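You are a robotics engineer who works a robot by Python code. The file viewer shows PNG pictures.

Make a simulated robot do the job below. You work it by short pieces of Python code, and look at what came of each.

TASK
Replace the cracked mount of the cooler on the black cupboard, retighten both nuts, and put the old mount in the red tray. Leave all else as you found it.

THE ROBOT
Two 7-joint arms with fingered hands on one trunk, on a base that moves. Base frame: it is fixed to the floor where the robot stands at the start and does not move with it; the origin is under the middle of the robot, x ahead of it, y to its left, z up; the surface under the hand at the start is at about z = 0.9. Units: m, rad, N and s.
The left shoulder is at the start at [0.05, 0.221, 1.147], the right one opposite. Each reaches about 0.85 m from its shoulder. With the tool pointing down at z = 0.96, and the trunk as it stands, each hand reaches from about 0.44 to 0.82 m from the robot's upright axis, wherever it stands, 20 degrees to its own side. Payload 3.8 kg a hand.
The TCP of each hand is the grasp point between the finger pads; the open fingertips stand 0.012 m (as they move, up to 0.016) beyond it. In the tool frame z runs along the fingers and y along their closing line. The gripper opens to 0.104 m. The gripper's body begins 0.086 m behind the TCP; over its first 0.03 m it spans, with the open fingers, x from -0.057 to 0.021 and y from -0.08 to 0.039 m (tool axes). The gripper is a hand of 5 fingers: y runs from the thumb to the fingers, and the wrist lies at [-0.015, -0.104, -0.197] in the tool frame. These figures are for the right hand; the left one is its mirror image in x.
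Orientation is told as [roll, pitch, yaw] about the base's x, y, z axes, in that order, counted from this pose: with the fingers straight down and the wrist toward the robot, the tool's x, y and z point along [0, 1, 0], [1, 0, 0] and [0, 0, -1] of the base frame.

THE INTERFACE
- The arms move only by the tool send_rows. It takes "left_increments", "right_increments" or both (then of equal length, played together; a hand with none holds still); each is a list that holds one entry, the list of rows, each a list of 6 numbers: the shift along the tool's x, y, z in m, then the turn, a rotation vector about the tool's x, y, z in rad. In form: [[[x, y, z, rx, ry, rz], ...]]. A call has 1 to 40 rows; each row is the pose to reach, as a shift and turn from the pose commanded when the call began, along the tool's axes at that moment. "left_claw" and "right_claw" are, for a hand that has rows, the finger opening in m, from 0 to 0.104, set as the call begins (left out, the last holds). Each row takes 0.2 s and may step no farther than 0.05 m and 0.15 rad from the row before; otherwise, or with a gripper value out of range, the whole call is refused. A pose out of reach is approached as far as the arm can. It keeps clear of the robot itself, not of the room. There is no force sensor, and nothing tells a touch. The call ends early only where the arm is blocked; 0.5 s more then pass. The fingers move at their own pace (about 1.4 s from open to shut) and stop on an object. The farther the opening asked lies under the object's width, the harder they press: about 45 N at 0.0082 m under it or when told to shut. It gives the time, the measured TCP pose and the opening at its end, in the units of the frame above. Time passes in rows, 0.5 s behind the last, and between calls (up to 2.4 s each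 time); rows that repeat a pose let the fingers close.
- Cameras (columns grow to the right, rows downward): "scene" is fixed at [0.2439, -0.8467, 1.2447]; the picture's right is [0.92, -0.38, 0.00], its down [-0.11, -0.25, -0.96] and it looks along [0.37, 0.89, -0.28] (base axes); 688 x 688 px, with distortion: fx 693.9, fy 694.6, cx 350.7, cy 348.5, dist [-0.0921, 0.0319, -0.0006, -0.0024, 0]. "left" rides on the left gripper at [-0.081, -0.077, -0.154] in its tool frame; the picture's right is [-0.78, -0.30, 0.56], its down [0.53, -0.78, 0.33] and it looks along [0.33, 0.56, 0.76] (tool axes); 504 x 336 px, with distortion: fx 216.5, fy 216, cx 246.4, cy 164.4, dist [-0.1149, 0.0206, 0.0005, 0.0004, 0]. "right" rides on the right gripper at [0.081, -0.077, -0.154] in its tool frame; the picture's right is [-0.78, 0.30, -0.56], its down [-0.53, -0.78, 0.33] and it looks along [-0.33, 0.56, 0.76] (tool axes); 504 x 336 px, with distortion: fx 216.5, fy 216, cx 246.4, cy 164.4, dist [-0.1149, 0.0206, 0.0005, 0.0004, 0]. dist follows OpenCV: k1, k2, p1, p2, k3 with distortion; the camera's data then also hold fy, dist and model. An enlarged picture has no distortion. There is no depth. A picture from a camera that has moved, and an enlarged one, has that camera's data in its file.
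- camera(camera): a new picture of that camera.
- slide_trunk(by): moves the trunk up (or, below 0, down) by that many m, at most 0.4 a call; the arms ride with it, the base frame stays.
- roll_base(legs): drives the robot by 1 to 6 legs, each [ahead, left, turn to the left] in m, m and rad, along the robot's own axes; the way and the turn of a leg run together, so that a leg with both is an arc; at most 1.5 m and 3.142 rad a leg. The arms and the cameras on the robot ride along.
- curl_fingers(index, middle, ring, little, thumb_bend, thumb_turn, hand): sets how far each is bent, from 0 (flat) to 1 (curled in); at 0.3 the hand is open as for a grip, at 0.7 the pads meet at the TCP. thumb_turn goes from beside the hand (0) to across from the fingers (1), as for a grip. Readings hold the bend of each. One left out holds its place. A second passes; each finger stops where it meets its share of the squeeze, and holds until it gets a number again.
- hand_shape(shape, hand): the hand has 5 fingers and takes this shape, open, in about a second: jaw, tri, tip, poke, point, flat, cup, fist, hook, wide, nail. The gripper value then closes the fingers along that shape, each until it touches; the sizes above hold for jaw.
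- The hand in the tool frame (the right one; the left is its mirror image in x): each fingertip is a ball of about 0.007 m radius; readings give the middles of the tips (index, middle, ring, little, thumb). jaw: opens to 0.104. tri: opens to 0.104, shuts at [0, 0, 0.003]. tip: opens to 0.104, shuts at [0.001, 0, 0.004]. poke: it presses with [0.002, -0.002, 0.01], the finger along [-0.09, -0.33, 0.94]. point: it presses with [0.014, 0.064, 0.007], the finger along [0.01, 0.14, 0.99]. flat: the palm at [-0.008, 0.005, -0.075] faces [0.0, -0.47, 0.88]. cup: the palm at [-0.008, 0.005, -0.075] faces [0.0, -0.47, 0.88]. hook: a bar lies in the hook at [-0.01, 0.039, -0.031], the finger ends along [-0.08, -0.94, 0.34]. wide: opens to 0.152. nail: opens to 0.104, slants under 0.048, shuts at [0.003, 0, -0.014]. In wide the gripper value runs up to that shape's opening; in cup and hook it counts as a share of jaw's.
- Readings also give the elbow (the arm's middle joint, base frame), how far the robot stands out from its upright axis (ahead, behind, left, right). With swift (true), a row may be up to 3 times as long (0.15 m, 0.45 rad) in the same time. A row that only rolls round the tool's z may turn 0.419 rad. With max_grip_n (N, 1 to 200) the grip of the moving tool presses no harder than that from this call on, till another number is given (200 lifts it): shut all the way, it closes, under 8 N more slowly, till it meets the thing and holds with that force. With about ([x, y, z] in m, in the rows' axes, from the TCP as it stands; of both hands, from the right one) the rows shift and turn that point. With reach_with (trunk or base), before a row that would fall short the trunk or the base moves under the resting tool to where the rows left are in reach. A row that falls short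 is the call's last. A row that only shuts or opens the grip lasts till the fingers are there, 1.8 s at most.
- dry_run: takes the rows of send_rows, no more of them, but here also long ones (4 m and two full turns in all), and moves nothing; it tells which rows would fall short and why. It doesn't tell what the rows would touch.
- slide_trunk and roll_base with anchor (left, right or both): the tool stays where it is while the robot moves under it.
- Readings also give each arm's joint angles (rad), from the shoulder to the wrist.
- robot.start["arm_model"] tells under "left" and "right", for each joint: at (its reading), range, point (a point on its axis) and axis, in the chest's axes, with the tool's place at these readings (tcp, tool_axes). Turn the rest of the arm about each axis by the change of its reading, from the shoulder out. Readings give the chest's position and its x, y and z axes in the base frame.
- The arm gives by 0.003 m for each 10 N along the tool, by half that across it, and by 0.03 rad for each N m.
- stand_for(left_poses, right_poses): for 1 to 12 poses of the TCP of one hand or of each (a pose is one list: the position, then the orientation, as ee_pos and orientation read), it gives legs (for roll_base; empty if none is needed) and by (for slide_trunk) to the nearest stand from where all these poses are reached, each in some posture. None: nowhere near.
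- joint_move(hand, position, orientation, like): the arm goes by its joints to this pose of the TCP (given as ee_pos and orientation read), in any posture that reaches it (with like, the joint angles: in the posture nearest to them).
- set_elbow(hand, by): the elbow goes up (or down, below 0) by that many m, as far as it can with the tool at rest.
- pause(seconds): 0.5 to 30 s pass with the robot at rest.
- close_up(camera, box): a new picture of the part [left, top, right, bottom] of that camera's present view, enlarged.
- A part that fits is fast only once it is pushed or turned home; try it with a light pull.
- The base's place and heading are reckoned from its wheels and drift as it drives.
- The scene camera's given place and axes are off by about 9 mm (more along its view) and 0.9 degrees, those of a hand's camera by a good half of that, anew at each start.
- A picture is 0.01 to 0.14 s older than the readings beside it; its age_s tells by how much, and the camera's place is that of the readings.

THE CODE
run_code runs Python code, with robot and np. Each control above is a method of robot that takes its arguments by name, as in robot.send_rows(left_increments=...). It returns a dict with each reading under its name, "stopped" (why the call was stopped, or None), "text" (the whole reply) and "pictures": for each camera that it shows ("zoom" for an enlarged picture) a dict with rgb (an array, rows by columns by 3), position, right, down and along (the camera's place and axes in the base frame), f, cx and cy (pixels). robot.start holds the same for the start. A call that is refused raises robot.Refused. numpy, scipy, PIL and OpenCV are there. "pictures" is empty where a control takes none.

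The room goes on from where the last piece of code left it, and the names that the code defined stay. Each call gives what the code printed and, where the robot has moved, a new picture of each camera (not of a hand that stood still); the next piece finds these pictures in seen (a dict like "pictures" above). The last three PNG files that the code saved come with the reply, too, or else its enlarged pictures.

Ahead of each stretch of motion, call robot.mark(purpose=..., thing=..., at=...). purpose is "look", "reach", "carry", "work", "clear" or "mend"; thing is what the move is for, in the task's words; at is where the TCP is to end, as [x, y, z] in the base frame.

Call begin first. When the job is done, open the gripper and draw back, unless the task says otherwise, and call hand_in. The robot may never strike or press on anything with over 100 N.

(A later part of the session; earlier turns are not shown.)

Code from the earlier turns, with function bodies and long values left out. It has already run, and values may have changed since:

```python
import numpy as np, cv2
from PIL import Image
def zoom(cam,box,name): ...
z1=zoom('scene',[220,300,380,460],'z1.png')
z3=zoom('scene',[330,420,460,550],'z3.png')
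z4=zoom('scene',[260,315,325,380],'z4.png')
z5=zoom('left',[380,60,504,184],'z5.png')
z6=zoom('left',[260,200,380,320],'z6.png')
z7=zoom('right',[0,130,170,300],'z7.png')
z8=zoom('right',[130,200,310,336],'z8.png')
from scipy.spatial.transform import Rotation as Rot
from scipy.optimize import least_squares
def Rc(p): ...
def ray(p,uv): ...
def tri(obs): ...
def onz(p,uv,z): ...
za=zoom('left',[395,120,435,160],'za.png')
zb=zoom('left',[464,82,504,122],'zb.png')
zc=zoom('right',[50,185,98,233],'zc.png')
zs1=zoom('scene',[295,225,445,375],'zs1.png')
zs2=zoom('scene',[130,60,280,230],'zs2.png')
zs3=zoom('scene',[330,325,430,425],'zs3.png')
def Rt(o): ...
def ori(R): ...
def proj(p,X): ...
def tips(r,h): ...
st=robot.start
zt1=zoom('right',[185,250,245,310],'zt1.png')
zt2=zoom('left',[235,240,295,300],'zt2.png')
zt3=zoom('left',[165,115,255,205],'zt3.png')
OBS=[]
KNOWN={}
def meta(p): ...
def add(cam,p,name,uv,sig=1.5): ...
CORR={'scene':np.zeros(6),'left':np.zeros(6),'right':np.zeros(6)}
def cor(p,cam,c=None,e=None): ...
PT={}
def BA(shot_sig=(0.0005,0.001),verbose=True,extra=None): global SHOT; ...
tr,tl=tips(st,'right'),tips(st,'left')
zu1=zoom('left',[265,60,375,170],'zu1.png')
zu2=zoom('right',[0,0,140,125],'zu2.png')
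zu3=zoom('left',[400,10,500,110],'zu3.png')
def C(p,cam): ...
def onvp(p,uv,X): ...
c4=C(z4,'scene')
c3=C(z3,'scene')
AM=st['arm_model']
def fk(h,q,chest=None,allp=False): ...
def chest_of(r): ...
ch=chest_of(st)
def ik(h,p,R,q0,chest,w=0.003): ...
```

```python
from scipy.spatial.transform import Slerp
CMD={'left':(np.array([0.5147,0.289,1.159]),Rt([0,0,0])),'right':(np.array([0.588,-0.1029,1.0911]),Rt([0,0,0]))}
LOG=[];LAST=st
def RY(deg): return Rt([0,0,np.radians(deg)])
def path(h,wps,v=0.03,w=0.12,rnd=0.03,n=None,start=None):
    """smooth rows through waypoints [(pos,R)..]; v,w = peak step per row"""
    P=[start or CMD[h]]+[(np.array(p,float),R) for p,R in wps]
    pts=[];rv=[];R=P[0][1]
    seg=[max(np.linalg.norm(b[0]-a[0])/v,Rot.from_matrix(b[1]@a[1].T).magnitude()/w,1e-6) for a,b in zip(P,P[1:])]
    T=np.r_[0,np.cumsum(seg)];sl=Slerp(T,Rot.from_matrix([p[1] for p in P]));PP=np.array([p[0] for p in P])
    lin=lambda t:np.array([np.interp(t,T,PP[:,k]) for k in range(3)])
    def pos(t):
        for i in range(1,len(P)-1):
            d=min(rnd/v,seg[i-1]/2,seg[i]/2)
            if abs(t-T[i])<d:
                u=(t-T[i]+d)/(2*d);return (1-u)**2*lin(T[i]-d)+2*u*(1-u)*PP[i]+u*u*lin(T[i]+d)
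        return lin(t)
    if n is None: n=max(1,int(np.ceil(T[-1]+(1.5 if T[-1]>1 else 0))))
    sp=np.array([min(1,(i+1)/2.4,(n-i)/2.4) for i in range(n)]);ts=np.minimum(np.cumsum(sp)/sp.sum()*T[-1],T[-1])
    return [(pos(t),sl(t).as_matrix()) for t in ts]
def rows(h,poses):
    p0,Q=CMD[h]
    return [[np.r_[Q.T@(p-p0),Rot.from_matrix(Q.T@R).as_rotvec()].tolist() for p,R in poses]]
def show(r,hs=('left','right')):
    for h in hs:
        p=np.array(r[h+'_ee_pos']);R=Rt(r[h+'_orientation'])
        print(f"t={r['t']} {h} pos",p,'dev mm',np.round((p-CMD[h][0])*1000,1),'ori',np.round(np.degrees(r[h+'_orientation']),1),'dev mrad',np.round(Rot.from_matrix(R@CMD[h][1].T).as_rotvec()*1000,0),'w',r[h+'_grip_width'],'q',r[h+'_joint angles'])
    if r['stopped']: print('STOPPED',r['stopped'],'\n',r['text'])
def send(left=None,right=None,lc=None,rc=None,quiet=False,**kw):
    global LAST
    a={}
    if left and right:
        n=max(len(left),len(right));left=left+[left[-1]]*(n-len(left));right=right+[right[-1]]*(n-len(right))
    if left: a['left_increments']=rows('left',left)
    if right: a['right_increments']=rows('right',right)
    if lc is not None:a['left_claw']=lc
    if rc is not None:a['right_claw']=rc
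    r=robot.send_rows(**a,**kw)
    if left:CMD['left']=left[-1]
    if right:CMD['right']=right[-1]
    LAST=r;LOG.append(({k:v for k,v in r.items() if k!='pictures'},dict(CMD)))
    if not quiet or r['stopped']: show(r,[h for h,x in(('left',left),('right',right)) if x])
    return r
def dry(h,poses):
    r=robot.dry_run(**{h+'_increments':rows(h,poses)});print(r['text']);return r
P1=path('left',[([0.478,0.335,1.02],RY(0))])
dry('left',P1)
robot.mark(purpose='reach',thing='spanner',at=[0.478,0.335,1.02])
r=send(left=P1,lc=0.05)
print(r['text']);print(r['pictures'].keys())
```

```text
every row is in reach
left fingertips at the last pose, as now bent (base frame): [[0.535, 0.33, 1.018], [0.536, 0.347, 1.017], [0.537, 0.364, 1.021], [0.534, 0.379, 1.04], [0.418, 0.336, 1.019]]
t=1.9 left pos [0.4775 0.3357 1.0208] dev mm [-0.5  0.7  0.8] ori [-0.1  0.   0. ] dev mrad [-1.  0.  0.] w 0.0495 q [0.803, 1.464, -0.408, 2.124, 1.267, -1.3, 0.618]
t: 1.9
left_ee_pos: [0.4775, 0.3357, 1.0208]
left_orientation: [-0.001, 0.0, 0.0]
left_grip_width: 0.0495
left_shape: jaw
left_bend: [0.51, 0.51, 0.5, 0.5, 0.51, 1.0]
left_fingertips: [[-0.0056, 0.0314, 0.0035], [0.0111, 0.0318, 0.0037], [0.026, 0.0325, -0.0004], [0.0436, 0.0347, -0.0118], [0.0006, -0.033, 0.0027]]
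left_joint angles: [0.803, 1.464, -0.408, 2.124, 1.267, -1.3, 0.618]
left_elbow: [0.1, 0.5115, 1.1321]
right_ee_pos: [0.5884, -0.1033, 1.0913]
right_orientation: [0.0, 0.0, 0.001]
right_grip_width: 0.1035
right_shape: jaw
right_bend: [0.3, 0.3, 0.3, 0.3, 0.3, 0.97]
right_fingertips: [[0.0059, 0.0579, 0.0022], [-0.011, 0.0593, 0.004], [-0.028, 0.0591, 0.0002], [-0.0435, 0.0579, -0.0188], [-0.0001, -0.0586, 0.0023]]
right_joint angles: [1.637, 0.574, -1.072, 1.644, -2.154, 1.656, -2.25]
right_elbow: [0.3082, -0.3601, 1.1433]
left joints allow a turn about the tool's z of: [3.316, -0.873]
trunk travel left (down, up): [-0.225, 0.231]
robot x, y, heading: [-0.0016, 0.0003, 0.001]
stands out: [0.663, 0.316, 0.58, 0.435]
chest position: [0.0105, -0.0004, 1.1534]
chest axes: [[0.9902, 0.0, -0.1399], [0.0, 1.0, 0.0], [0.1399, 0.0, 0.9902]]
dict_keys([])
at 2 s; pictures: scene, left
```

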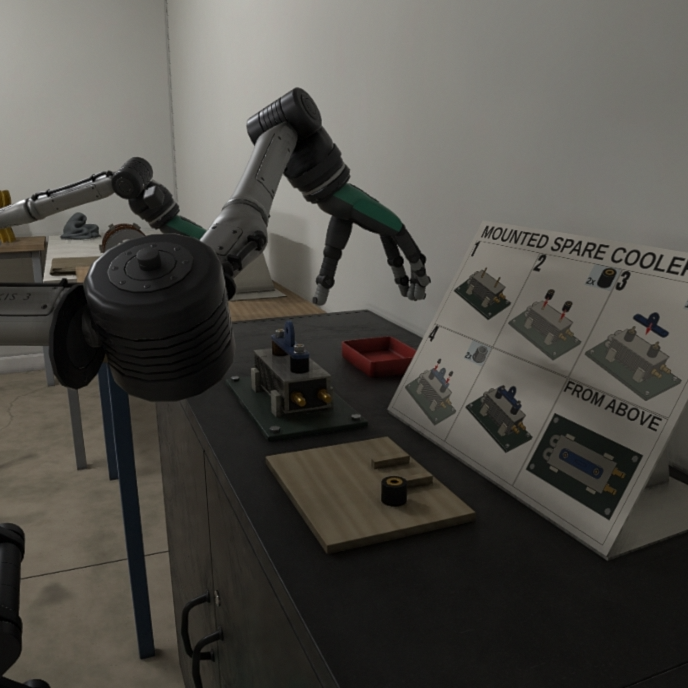

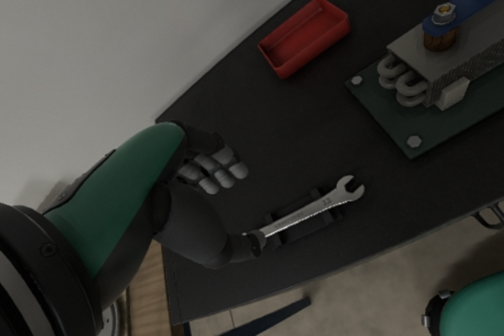

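```python
def zoom(cam,box,name=None,gain=1.0,up=1,grid=False):
    r=robot.close_up(camera=cam,box=[int(b) for b in box])
    p=r['pictures']['zoom']
    if name: save(p['rgb'],name,gain,up)
    return p
def save(im,name,gain=1.0,up=1):
    im=(255*(np.clip(im/255.,0,1))**(1/gain)).astype(np.uint8)
    if up!=1: im=cv2.resize(im,None,fx=up,fy=up,interpolation=cv2.INTER_CUBIC)
    Image.fromarray(im).save(name)
print(meta(seen['left']))
y1=zoom('left',[235,165,375,258],'y1.png',1.6,2)
y2=zoom('left',[315,165,378,207],'y2.png',1.6,2)
y3=zoom('left',[335,0,504,160],'y3.png',1.6,2)
```

```text
{'position': array([0.4005, 0.254 , 1.175 ]), 'right': array([-0.2979, -0.7751, -0.5571]), 'down': array([-0.7764,  0.5363, -0.3311]), 'along': array([ 0.5554,  0.334 , -0.7616]), 'f': 216.5, 'cx': 246.4, 'cy': 164.4, 'fy': 216.0, 'dist': array([-0.1149,  0.0206,  0.0005,  0.0004,  0.    ]), 'model': 'radial', 'age_s': 0.024}
at 2 s; pictures: y1.png, y2.png, y3.png
```

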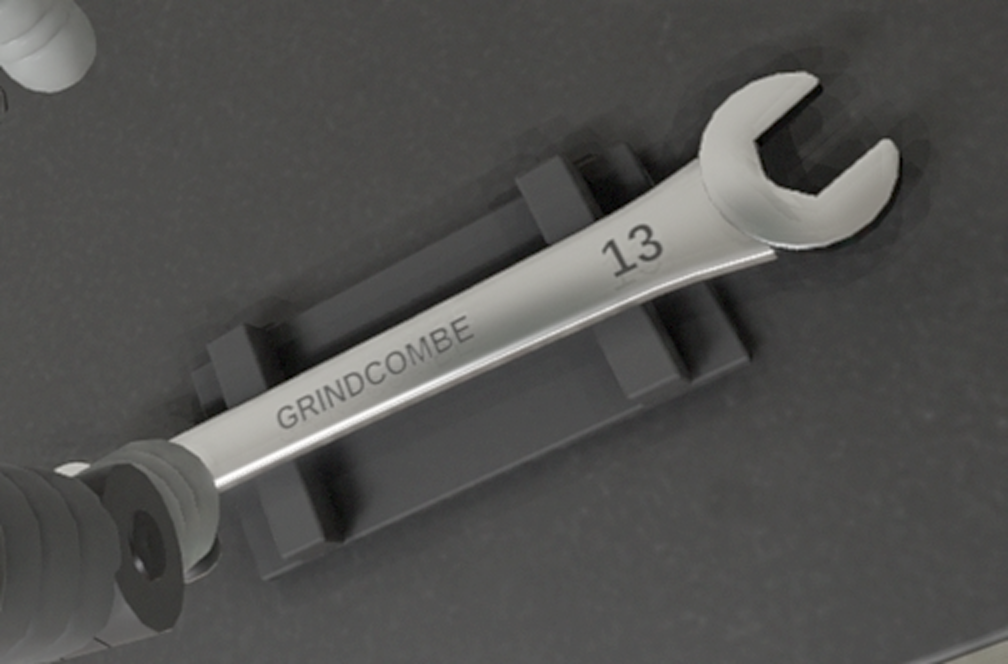

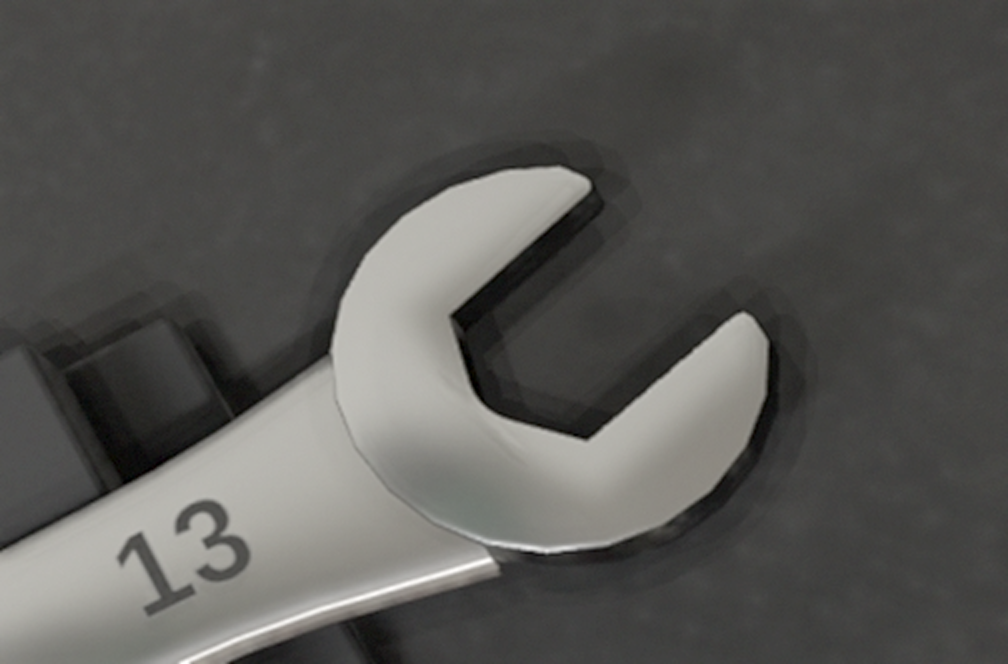

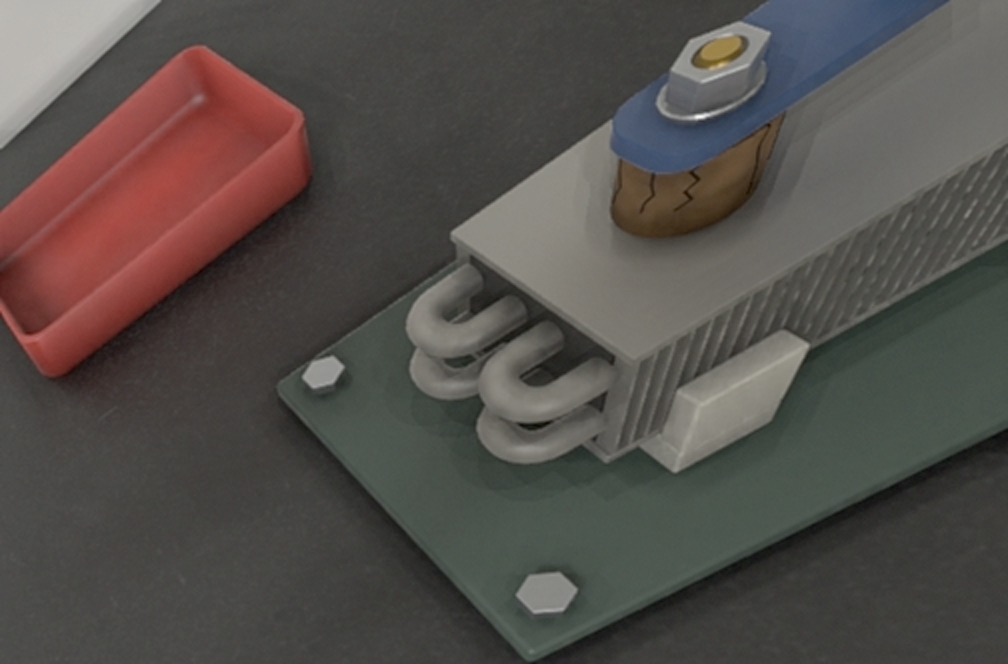

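```python
def U(u,v,k=2): return ((u+.5)/k-.5,(v+.5)/k-.5)
save(z6['rgb'][60:230,130:460],'z6b.png',1.6,3)
save(z5['rgb'],'z5b.png',1.6,2)
save(zt2['rgb'],'zt2b.png',1.6,2)
```

```text
at 2 s; pictures: z6b.png, z5b.png, zt2b.png
```

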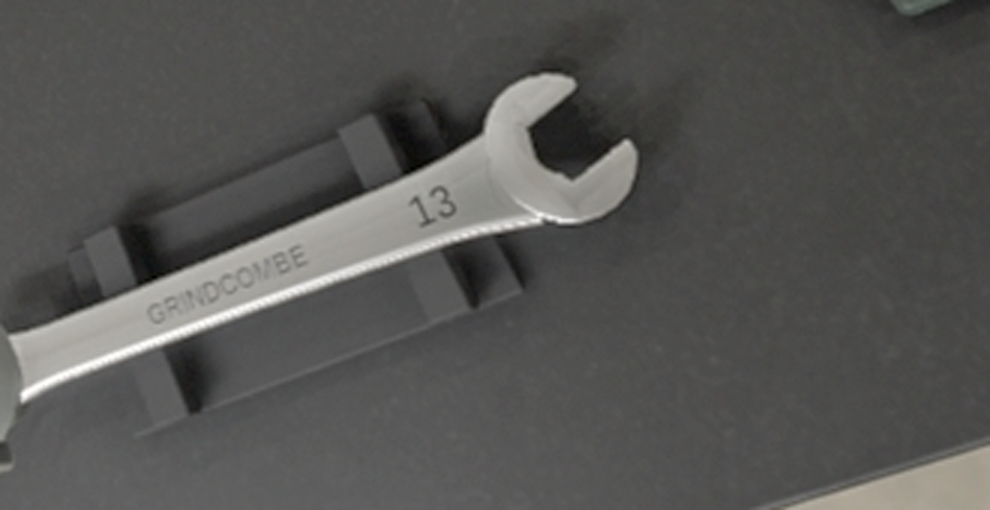

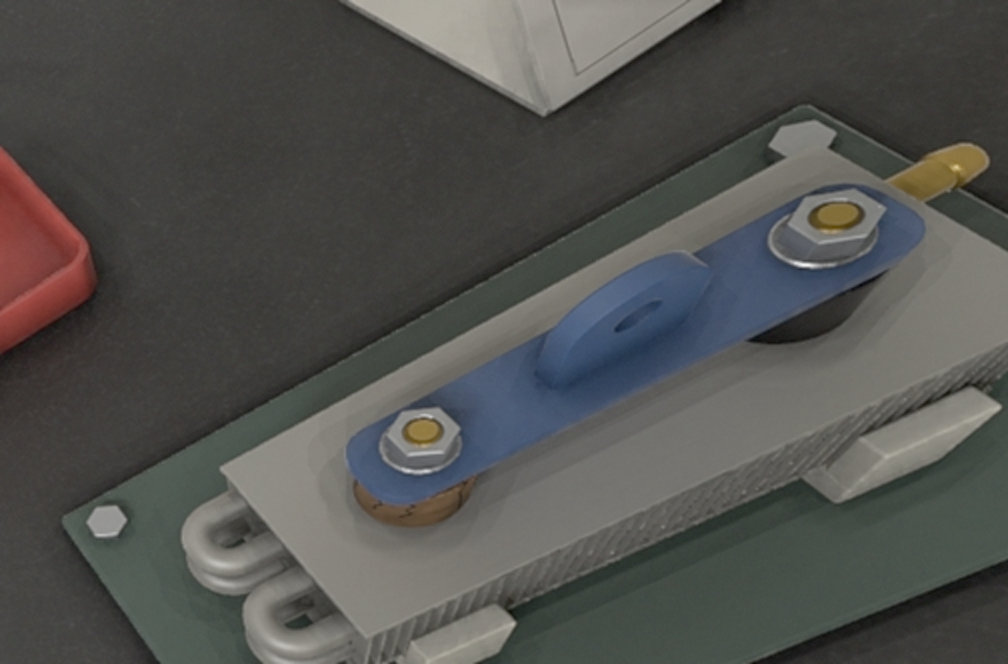

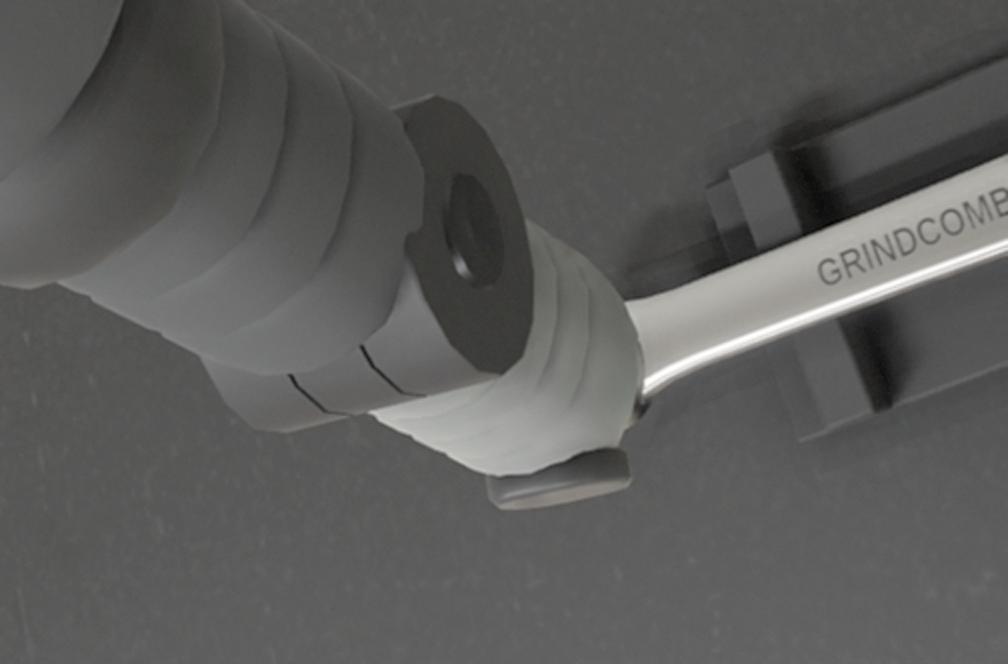

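```python
def Z6(u,v): a=U(u,v,3);return (a[0]+130,a[1]+60)
add('left',y3,'A',U(720,51),1);add('left',y3,'fl',U(323,373),1);add('left',y3,'nl',U(546,593),1);add('left',y3,'t_fr',U(198,48),2);add('left',y3,'t_nr',U(300,115),2)
add('left',z5,'fl',U(106,520),1)
add('left',y3,'c_fl',U(451,234),1);add('left',z5,'c_fl',U(220,466),1);add('left',y3,'c_nl',U(634,360),1);add('left',z5,'c_nl',U(366,639),1);add('scene',z1,'c_nl',(146,215),1.5)
add('left',y2,'s_c1',U(451,315),1.5);add('left',z6,'s_c1',Z6(528,126),.7)
add('left',y2,'s_c2',U(587,440),1.5);add('left',z6,'s_c2',Z6(572,179),.7)
add('left',y1,'s_13',U(632,251),1);add('left',z6,'s_13',Z6(433,206),.7)
add('left',y1,'s_G',U(287,417),1);add('left',zt2,'s_G',U(828,271),1)
add('left',y1,'h_1',U(559,154),1);add('left',z6,'h_1',Z6(373,113),.7)
add('left',y1,'h_2',U(244,322),1);add('left',zt2,'h_2',U(772,150),1.5)
add('left',y1,'h_b1',U(750,358),1);add('left',z6,'h_b1',Z6(522,288),.7)
add('left',y1,'h_b2',U(263,578),1);add('left',zt2,'h_b2',U(799,440),1.5)
def ex(X): return [(X['nl'][2]-X['nr'][2])/.0002,(X['fl'][2]-X['fr'][2])/.0002,(X['nl'][2]-X['fl'][2])/.0002,(X['A'][2]-X['B'][2])/.0002,(X['s_c1'][2]-X['s_c2'][2])/.0002,(X['s_13'][2]-X['s_G'][2])/.0005,(X['h_1'][2]-X['h_2'][2])/.0002,(X['h_b1'][2]-X['h_b2'][2])/.0002,(X['c_fl'][2]-X['c_nl'][2])/.0002,(X['s_13'][2]-X['s_c1'][2]+.001)/.001]
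BA(extra=ex)
def ortho(p,z,xr,yr,res=0.0002,gain=1.5,grid=0.01,name=None):
    # seen from above: picture up = +x, picture left = +y
    xs=np.arange(xr[1],xr[0],-res);ys=np.arange(yr[1],yr[0],-res)
    G=np.stack(np.broadcast_arrays(xs[:,None],ys[None,:],z),-1).reshape(-1,3)
    uv=proj(p,G).reshape(len(xs),len(ys),2).astype(np.float32)
    im=cv2.remap(p['rgb'],uv[...,0],uv[...,1],cv2.INTER_CUBIC)
    im=(255*(im/255.)**(1/gain)).astype(np.uint8)
    if grid:
        for x in np.arange(np.ceil(xr[0]/grid),xr[1]/grid)*grid:
            v=int(round((xr[1]-x)/res));im[max(0,min(v,len(xs)-1)),::4]=(255,255,0);cv2.putText(im,f'{x:.3f}',(2,v-2),0,.35,(255,255,0))
        for y in np.arange(np.ceil(yr[0]/grid),yr[1]/grid)*grid:
            u=int(round((yr[1]-y)/res));im[::4,max(0,min(u,len(ys)-1))]=(255,255,0);cv2.putText(im,f'{y:.3f}',(u+2,10),0,.35,(255,255,0))
    if name: Image.fromarray(im).save(name)
    return im
ortho(C(y1,'left'),PT['s_13'][2],(0.44,0.515),(0.23,0.42),name='o1.png');
```

```text
scene [ 0.0043 -0.0105 -0.0152  0.0008  0.0136  0.0014] sd [0.0033 0.0027 0.0043 0.003  0.0036 0.003 ]
left [ 0.0024  0.001   0.0014 -0.0051 -0.0004 -0.0057] sd [0.0011 0.0011 0.0015 0.0038 0.0041 0.0027]
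right [ 0.0057 -0.0028  0.0035  0.0004  0.0086 -0.0097] sd [0.0015 0.0015 0.0014 0.004  0.0045 0.0035]
A [0.543  0.1032 1.0011] sd [0.0008 0.001  0.0008]
B [0.5413 0.0136 1.0011] sd [0.0008 0.0011 0.0008]
bfl [ 0.6087 -0.1287  0.9095] sd [0.0012 0.0016 0.0012]
bnl [ 0.4492 -0.1259  0.9096] sd [0.0013 0.0015 0.0013]
c_fl [0.5769 0.1376 0.9639] sd [0.0011 0.0011 0.0011]
c_nl [0.5101 0.1387 0.964 ] sd [0.001  0.001  0.0011]
fl [0.601  0.1694 0.9129] sd [0.0011 0.0011 0.0011]
fr [ 0.5974 -0.0543  0.9129] sd [0.0011 0.0013 0.0011]
h_1 [0.4973 0.2893 0.9155] sd [0.0014 0.0012 0.0029]
h_2 [0.4983 0.3589 0.9155] sd [0.0015 0.0016 0.0029]
h_b1 [0.4545 0.2801 0.9032] sd [0.0013 0.0012 0.0037]
h_b2 [0.4562 0.3796 0.9032] sd [0.0015 0.0021 0.0037]
new [ 0.5403 -0.2832  0.9323] sd [0.0014 0.0019 0.0012]
nl [0.487  0.1711 0.9129] sd [0.0011 0.0011 0.0011]
nr [ 0.483  -0.0525  0.9128] sd [0.0011 0.0012 0.0011]
s_13 [0.4749 0.2863 0.9181] sd [0.0013 0.0011 0.0025]
s_G [0.4769 0.3567 0.9181] sd [0.0014 0.0015 0.0025]
s_c1 [0.4818 0.2599 0.9188] sd [0.0013 0.001  0.0024]
s_c2 [0.469  0.2568 0.9188] sd [0.0012 0.001  0.0024]
sheet [ 0.6567 -0.0303  0.9055] sd [0.0012 0.0016 0.0013]
t_fl [0.7955 0.2463 0.9296] sd [0.0022 0.0021 0.0021]
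t_fr [0.791  0.1133 0.9304] sd [0.0029 0.0016 0.0029]
t_nl [0.7037 0.2479 0.9289] sd [0.0018 0.002  0.0019]
t_nr [0.7014 0.115  0.9298] sd [0.0014 0.0014 0.0016]
rms 0.4889488170732918 [('right', 'A', [1.9, -0.3])]
at 2 s; pictures: o1.png
```

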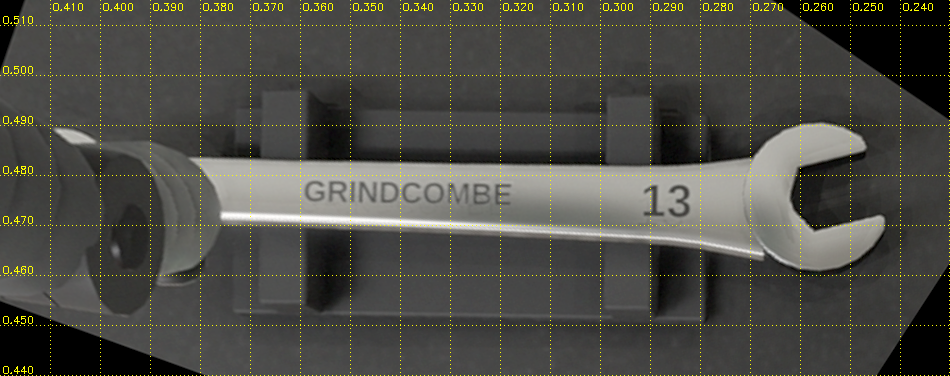

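```python
GS=np.array([0.476,0.3225,0.9195])
robot.mark(purpose='reach',thing='spanner',at=GS.tolist())
r=send(left=path('left',[([0.476,0.3225,0.96],RY(-1.5)),(GS,RY(-1.5))],v=0.022),lc=0.036)
print(r['left_fingertips'])
y4=zoom('left',[190,130,420,285],'y4.png',1.6,2)
```

```text
t=3.7 left pos [0.4756 0.3229 0.9189] dev mm [-0.4  0.4 -0.6] ori [ 0.1  0.2 -1.4] dev mrad [1. 3. 1.] w 0.0356 q [0.609, 1.489, -0.538, 2.166, 1.063, -1.044, 0.726]
[[-0.0066, 0.0253, 0.0045], [0.0115, 0.0253, 0.0046], [0.0278, 0.0252, 0.0001], [0.0429, 0.0281, -0.0125], [0.0002, -0.0264, 0.0032]]
at 4 s; pictures: scene, left, y4.png
```

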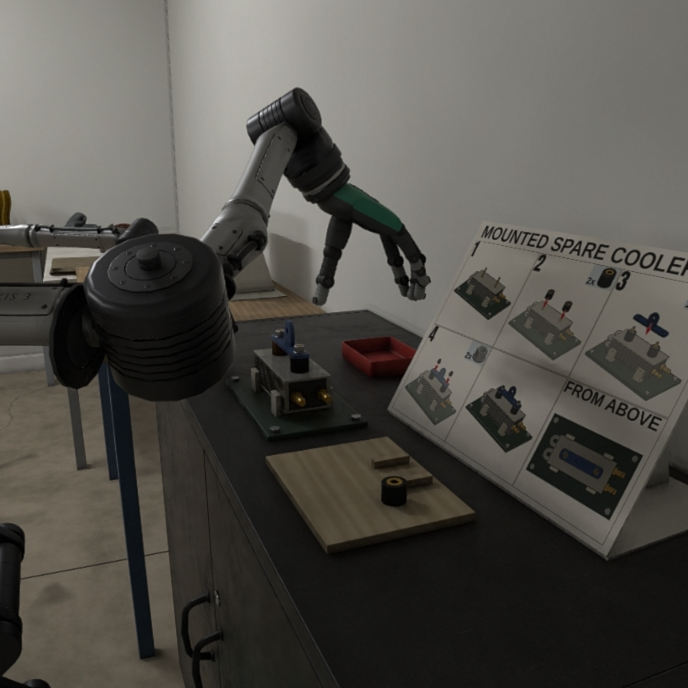

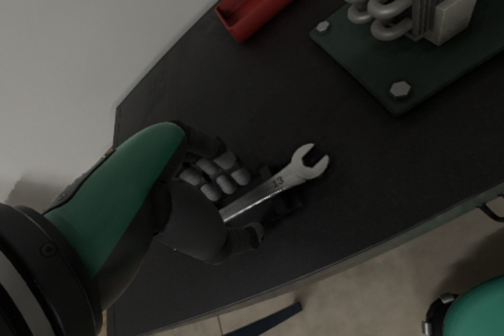

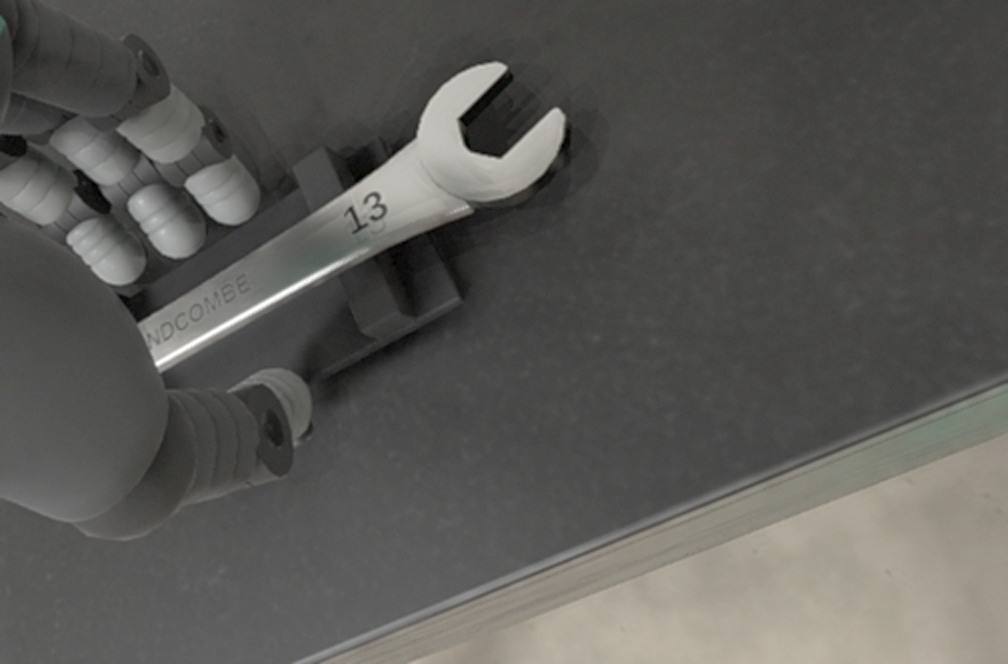

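```python
y5=zoom('left',[280,135,343,177+10],'y5.png',1.6,2)
y6=zoom('left',[300,10,430,110],'y6.png',1.6,2)
y7=zoom('left',[180,150,290,250],'y7.png',1.6,2)
```

```text
at 4 s; pictures: y5.png, y6.png, y7.png
```

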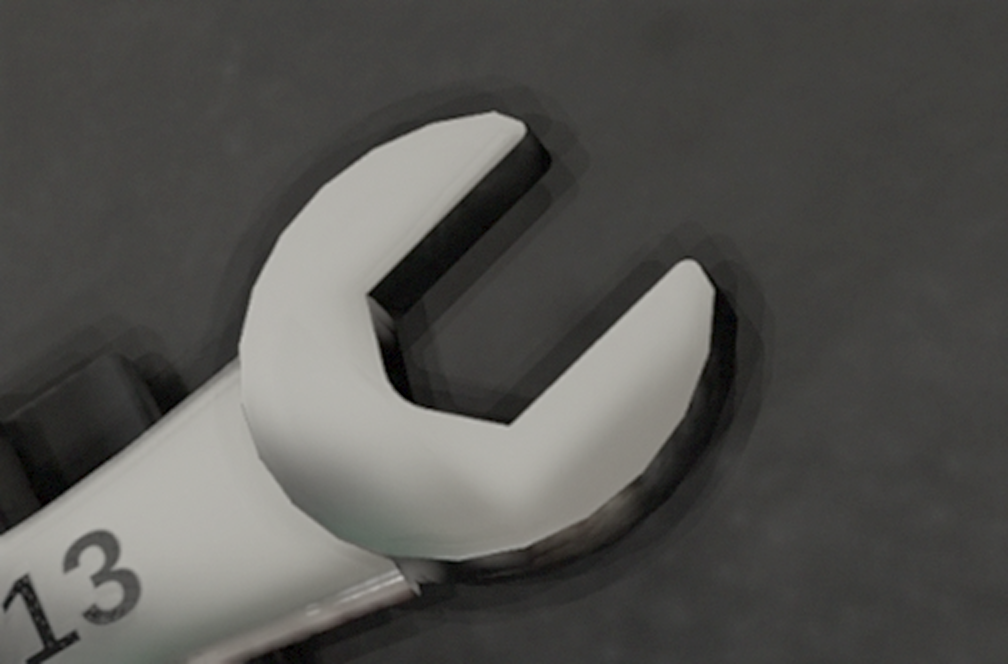

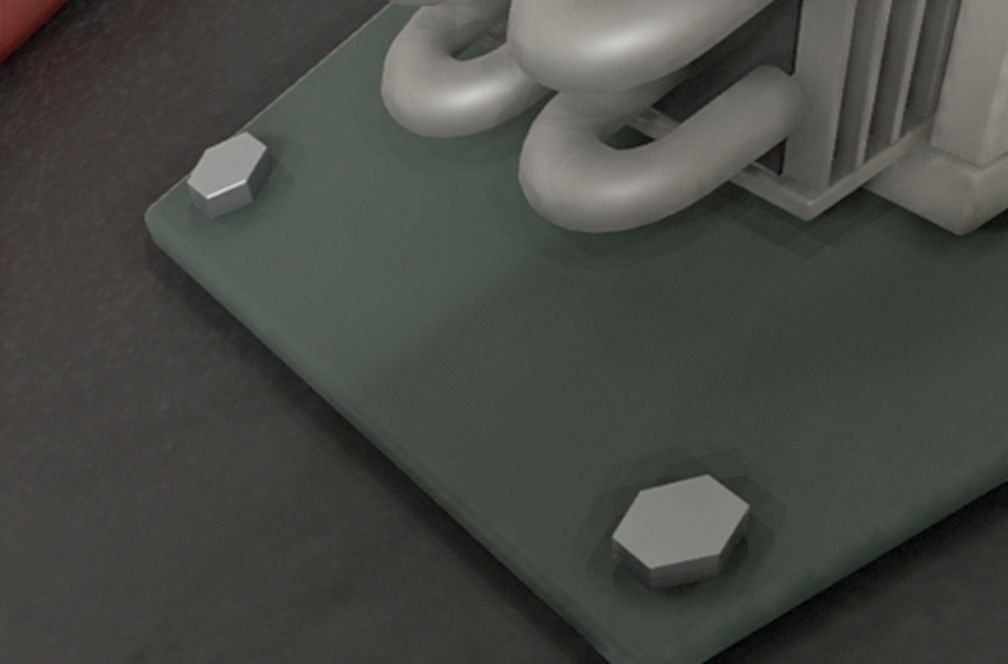

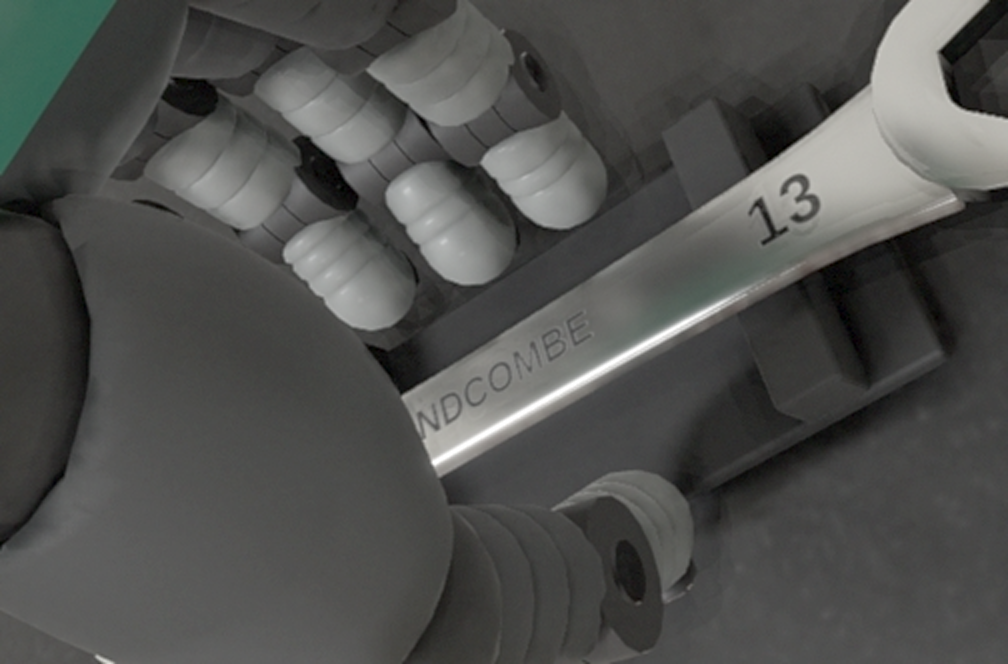

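```python
add('left',y5,'s_c1',U(366,293),1.5);add('left',y5,'s_c2',U(509,426),1.5)
add('left',y6,'fl',U(228,164),1);add('left',y6,'nl',U(680,522),1)
add('left',y7,'s_13',U(786,210),1);add('left',y7,'h_1',U(715,98),1);add('left',y7,'h_b1',U(946,356),1.5)
tl2=tips(LAST,'left')
KNOWN.update({'_li1':(tl2[0],.0008),'_lm1':(tl2[1],.0008),'_lr1':(tl2[2],.0008),'_lt1':(tl2[4],.0008)})
add('left',y7,'_li1',U(558,180),2);add('left',y7,'_lm1',U(470,238),2);add('left',y7,'_lr1',U(370,285),2);add('left',y7,'_lt1',U(640,522),3)
BA(extra=ex)
ortho(C(y5,'left'),PT['s_c1'][2],(0.455,0.495),(0.235,0.285),res=0.00006,grid=0.005,name='o1.png');
```

```text
scene [ 0.0048 -0.0106 -0.0145  0.0009  0.0129  0.0018] sd [0.0032 0.0026 0.0038 0.0028 0.0034 0.0028]
left [ 0.0021  0.001   0.0012 -0.0059 -0.0005 -0.0053] sd [0.0009 0.0008 0.0012 0.0029 0.003  0.0024]
right [ 0.0057 -0.0028  0.0034  0.0004  0.008  -0.0101] sd [0.0015 0.0014 0.0014 0.0039 0.0044 0.0032]
A [0.5429 0.1033 1.0012] sd [0.0007 0.0008 0.0008]
B [0.5412 0.0137 1.0012] sd [0.0007 0.0009 0.0008]
bfl [ 0.6085 -0.1285  0.9097] sd [0.0011 0.0015 0.0011]
bnl [ 0.4491 -0.1258  0.9099] sd [0.0012 0.0013 0.0012]
c_fl [0.5767 0.1378 0.9641] sd [0.001  0.0009 0.001 ]
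c_nl [0.5099 0.1389 0.9641] sd [0.0008 0.0009 0.001 ]
fl [0.6008 0.1695 0.9131] sd [0.0009 0.0008 0.001 ]
fr [ 0.5972 -0.0542  0.9132] sd [0.001  0.0011 0.001 ]
h_1 [0.4974 0.2899 0.9139] sd [0.001  0.0008 0.0017]
h_2 [0.4985 0.3599 0.9139] sd [0.0011 0.001  0.0017]
h_b1 [0.4543 0.2806 0.9018] sd [0.0009 0.0009 0.0024]
h_b2 [0.4561 0.3806 0.9018] sd [0.0011 0.0014 0.0024]
new [ 0.5402 -0.283   0.9325] sd [0.0014 0.0017 0.0011]
nl [0.4869 0.1713 0.9131] sd [0.0007 0.0008 0.001 ]
nr [ 0.4829 -0.0524  0.9131] sd [0.001  0.0011 0.001 ]
s_13 [0.4747 0.2865 0.9182] sd [0.0009 0.0008 0.0016]
s_G [0.4766 0.357  0.9183] sd [0.001  0.001  0.0017]
s_c1 [0.4815 0.2602 0.9189] sd [0.0009 0.0007 0.0016]
s_c2 [0.4687 0.2571 0.9189] sd [0.0009 0.0007 0.0016]
sheet [ 0.6565 -0.03    0.9057] sd [0.0011 0.0014 0.0012]
t_fl [0.7951 0.2465 0.9297] sd [0.0021 0.0019 0.0019]
t_fr [0.7909 0.1135 0.9304] sd [0.0028 0.0014 0.0028]
t_nl [0.7034 0.2482 0.9291] sd [0.0017 0.0018 0.0018]
t_nr [0.7011 0.1153 0.9299] sd [0.0013 0.0012 0.0014]
rms 0.48845619323287764 [('right', 'A', [1.9, -0.3])]
at 4 s; pictures: o1.png
```

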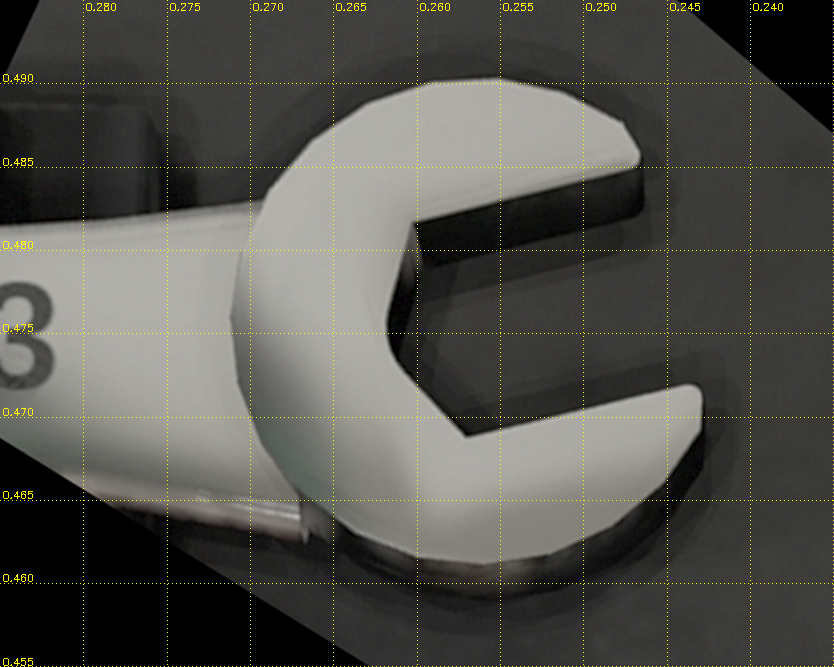

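```python
r=send(left=[CMD['left']],lc=0.0)
print(r['left_fingertips'],r['left_bend'])
y8=zoom('left',[180,130,350,250],'y8.png',1.6,2)
```

```text
t=5.7 left pos [0.4754 0.3223 0.9199] dev mm [-0.6 -0.2  0.4] ori [ 0.1  0.2 -1.6] dev mrad [ 2.  3. -2.] w 0.0034 q [0.611, 1.489, -0.538, 2.166, 1.063, -1.044, 0.724]
[[-0.0057, 0.0108, 0.0046], [0.0131, 0.0081, 0.0033], [0.0271, 0.0029, 0.0001], [0.0418, 0.0064, -0.0121], [-0.0029, -0.0115, 0.0007]] [0.66, 0.7, 0.71, 0.71, 0.65, 1.0]
at 6 s; pictures: scene, left, y8.png
```

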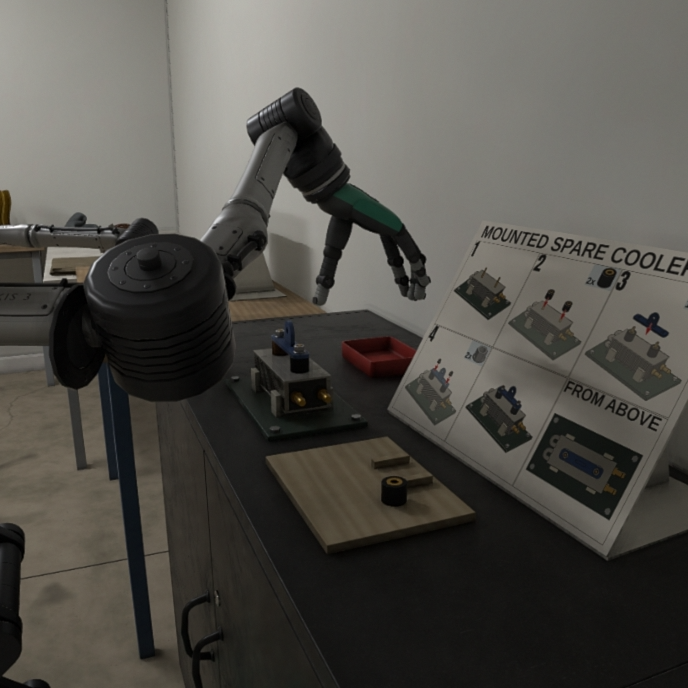

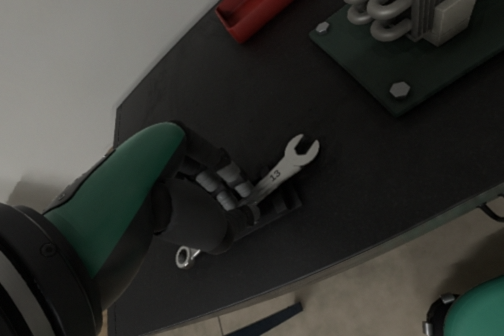

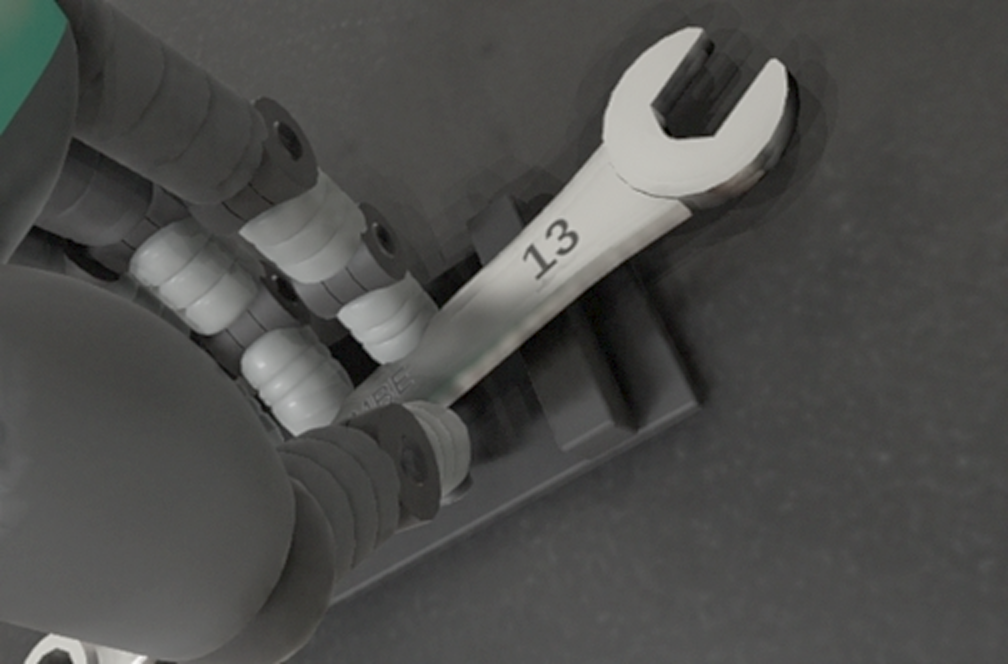

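```python
y9=zoom('left',[270,128,333,180],'y9.png',1.6,2)
y10=zoom('left',[160,230,223,280],'y10.png',1.6,2)
```

```text
at 6 s; pictures: y9.png, y10.png
```

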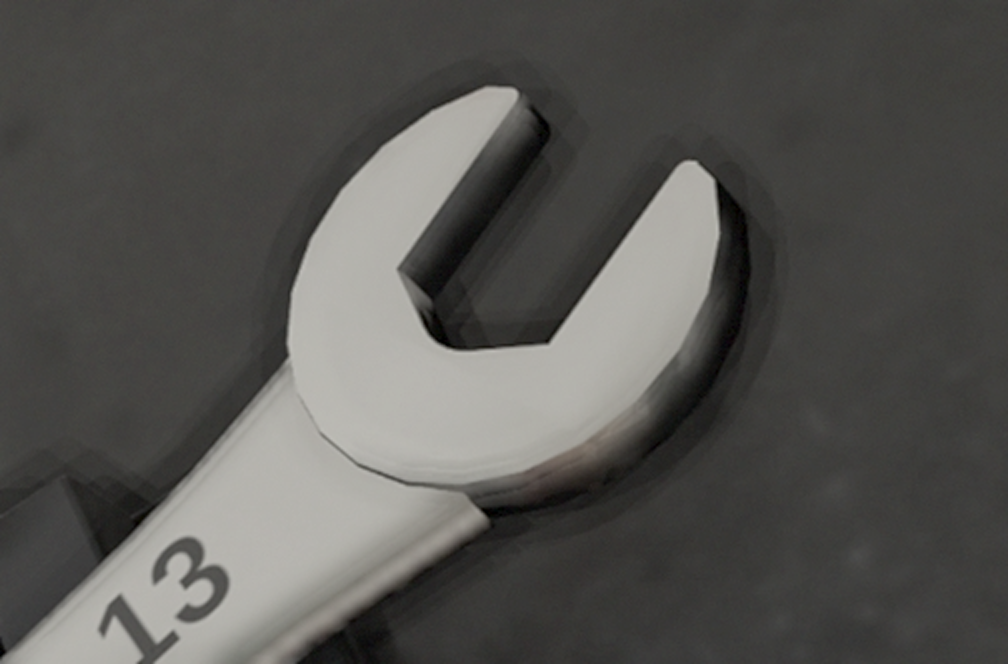

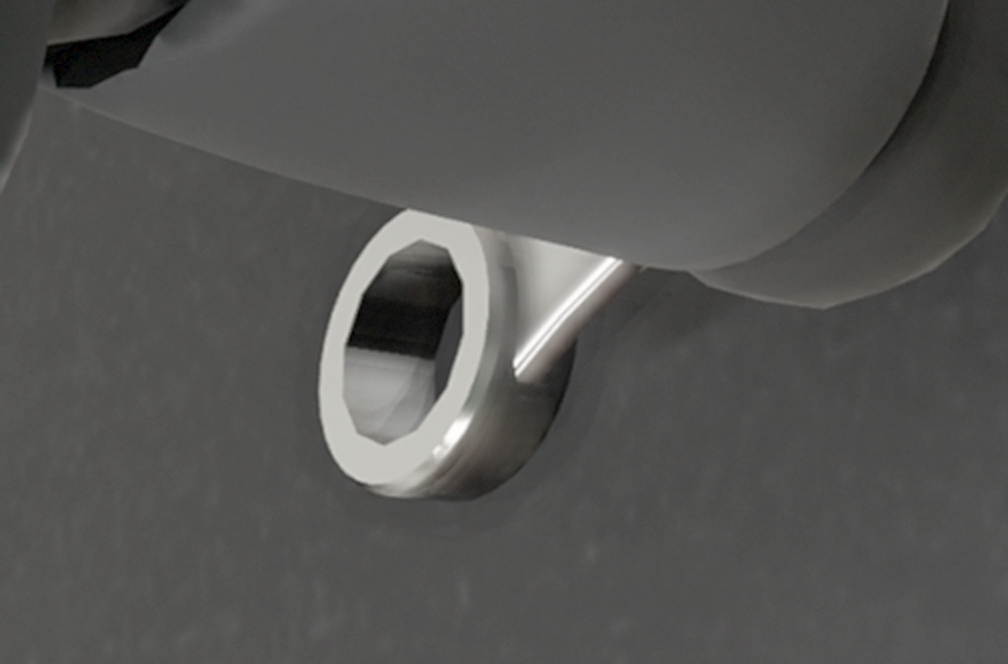

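```python
from scipy.spatial import cKDTree
from scipy import ndimage as ndi
def contour(p,thr,seed,k=4):
    g=cv2.resize(p['rgb'].astype(np.float32).mean(2),None,fx=k,fy=k,interpolation=cv2.INTER_CUBIC)
    lab,n=ndi.label(g>thr);m=(lab==lab[int(seed[1]*k),int(seed[0]*k)]).astype(np.uint8)
    c=max(cv2.findContours(m,cv2.RETR_EXTERNAL,cv2.CHAIN_APPROX_NONE)[0],key=len)[:,0]
    return (c+.5)/k-.5
print(y5['rgb'][160,150],y5['rgb'][100,100],y9['rgb'][160,170],y9['rgb'][100,100])
c5=C(y5,'left');zs=PT['s_c1'][2]
cc=contour(y5,85,(150,160))
W=np.array([onz(c5,uv,zs) for uv in cc[::8]])
p1=onz(c5,U(366,293),zs);p2=onz(c5,U(509,426),zs)
a=(p1-p2)/np.linalg.norm(p1-p2);xs_=np.cross(a,[0,0,1.]);print('gap',np.linalg.norm(p1-p2),'mouth',np.degrees(np.arctan2(xs_[1],xs_[0])))
xs_=np.array([np.cos(np.radians(-76.3)),np.sin(np.radians(-76.3)),0])
SP0=((p1+p2)/2+0.0042*xs_,np.c_[xs_,np.cross([0,0,1.],xs_),[0,0,1.]])
M=(W-SP0[0])@SP0[1]
keep=(M[:,0]>-0.0085)|((M[:,1]>0.008)&(M[:,0]>-0.011)&(np.linalg.norm(M,axis=1)<0.017))
HEAD=M[keep]
M13=(onz(C(y7,'left'),U(786,210),zs-.0006)-SP0[0])@SP0[1];print(M13,SP0[0],len(HEAD))
up=HEAD[(abs(HEAD[:,1]-.0066)<.0006)&(HEAD[:,0]>-.003)&(HEAD[:,0]<.007)];lo=HEAD[(abs(HEAD[:,1]+.0066)<.0006)&(HEAD[:,0]>-.003)&(HEAD[:,0]<.007)]
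print(np.polyfit(up[:,0],up[:,1],1),np.polyfit(lo[:,0],lo[:,1],1))
def fit_sp(p,cc,T0,pts=(),prior=None):
    tree=cKDTree(cc);t=np.roll(cc,-6,0)-np.roll(cc,6,0);nr=np.c_[t[:,1],-t[:,0]];nr/=np.linalg.norm(nr,axis=1)[:,None]+1e-9
    def T(x): return T0[0]+x[:3],T0[1]@Rot.from_rotvec(x[3:]).as_matrix()
    def f(x):
        o,R=T(x);uv=proj(p,o+HEAD@R.T);_,i=tree.query(uv)
        out=[((uv-cc[i])*nr[i]).sum(1)/1.0]
        for pp,m,u,s in pts: out.append((proj(pp,o+R@m)[0]-u)/s)
        return np.concatenate(out)
    s=least_squares(f,np.zeros(6),x_scale=[.001]*3+[.05]*3,loss='soft_l1',f_scale=.7)
    return T(s.x),np.sqrt((s.fun**2).mean())
def fit_pts(pts,T0):
    def T(x): return T0[0]+x[:3],T0[1]@Rot.from_rotvec(x[3:]).as_matrix()
    s=least_squares(lambda x:np.concatenate([(proj(pp,T(x)[0]+T(x)[1]@m)[0]-u)/sg for pp,m,u,sg in pts]+[x[3:]/.3]),np.zeros(6),x_scale=[.001]*3+[.05]*3);return T(s.x)
def desc(T):
    e=np.degrees(Rot.from_matrix(T[1]).as_euler('xyz'));return f'centre {T[0]} roll {e[0]:.1f} pitch {e[1]:.1f} mouth {e[2]:.1f}'
loc=lambda uv:(onz(c5,uv,zs)-SP0[0])@SP0[1]
MC1,MC2,MT1,MT2=loc(U(366,293)),loc(U(509,426)),loc(U(524,126)),loc(U(690,259))
c9=C(y9,'left');c8=C(y8,'left')
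pts=[(c9,MC1,U(397,268),1),(c9,MC2,U(549,344),1),(c9,MT1,U(517,92),2),(c9,MT2,U(690,160),2),(c8,M13,U(553,249),.3)]
T=fit_pts(pts,SP0);print(desc(T))
T,e=fit_sp(c9,contour(y9,100,(170,160)),T,pts);print(desc(T),e)
```

```text
[147 145 138] [33 32 31] [147 146 138] [32 31 29]
gap 0.013372801871608303 mouth -76.25126215278149
[-0.0312  0.0062 -0.0006] [0.4762 0.2546 0.9189] 318
[0.007  0.0068] [-0.0004 -0.0067]
centre [0.4902 0.256  0.9178] roll -6.5 pitch 2.2 mouth -64.4
centre [0.49   0.256  0.9182] roll -6.5 pitch 2.1 mouth -64.4 0.15495540775319025
at 6 s; pictures: none, as the robot has not moved
```

```python
def rel(H,T): return H[1].T@(T[0]-H[0]),H[1].T@T[1]
G=rel(CMD['left'],T)
def RZ(d): return Rot.from_euler('z',d,degrees=True).as_matrix()
def hand_for(o,R,G_=None):
    g=G_ or G;Q=R@g[1].T;return np.array(o)-Q@g[0],Q
def dirv(d): return np.array([np.cos(np.radians(d)),np.sin(np.radians(d)),0])
A=PT['A'].copy();B=PT['B'].copy()
Hpre=hand_for(np.r_[A[:2],1.002]-0.028*dirv(-61.4),RZ(-61.4));print(Hpre[0],np.degrees(ori(Hpre[1])))
p0,Q0=CMD['left']
PL=path('left',[(p0+[0,0,0.045],Q0),(Hpre[0]+[-0.012,0.04,0.008],Hpre[1]),Hpre],v=0.022)
PR=path('right',[([0.55,-0.34,1.10],RY(0))],n=len(PL))
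dry('left',PL);dry('right',PR)
robot.mark(purpose='carry',thing='spanner to the left nut',at=Hpre[0].tolist())
r=send(left=PL,right=PR)
print(r['left_fingertips'],r['left_bend'])
u1=zoom('left',[270,110,360,170],'u1.png',1.6,2)
u2=zoom('scene',[235,295,325,385],'u2.png',1.4)
```

```text
[0.512  0.1936 1.0027] [ 1.0865 -6.7959  1.3443]
every row is in reach
left fingertips at the last pose, as now bent (base frame): [[0.523, 0.189, 1.0], [0.519, 0.209, 1.002], [0.514, 0.222, 1.005], [0.515, 0.237, 1.017], [0.501, 0.191, 1.001]]
every row is in reach
right fingertips at the last pose, as now bent (base frame): [[0.607, -0.334, 1.097], [0.608, -0.351, 1.096], [0.608, -0.368, 1.1], [0.606, -0.383, 1.119], [0.49, -0.34, 1.098]]
t=8.3 left pos [0.5123 0.1934 1.0033] dev mm [ 0.3 -0.2  0.6] ori [ 1.2 -6.9  1.3] dev mrad [ 2. -2. -1.] w 0.0 q [1.007, 0.918, -0.668, 2.196, 0.733, -1.614, 0.883]
t=8.3 right pos [ 0.5489 -0.3386  1.0998] dev mm [-1.1  1.4 -0.2] ori [0.1 0.  0.1] dev mrad [2. 0. 1.] w 0.1035 q [1.506, 1.178, -0.887, 1.761, -1.88, 1.504, -2.656]
[[-0.006, -0.0079, -0.0014], [0.0118, 0.0014, 0.003], [0.0279, 0.0038, 0.0004], [0.0418, 0.0064, -0.0121], [0.0021, 0.0177, -0.0087]] [0.74, 0.71, 0.71, 0.71, 0.82, 1.0]
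at 8 s; pictures: scene, right, left, u1.png, u2.png
```

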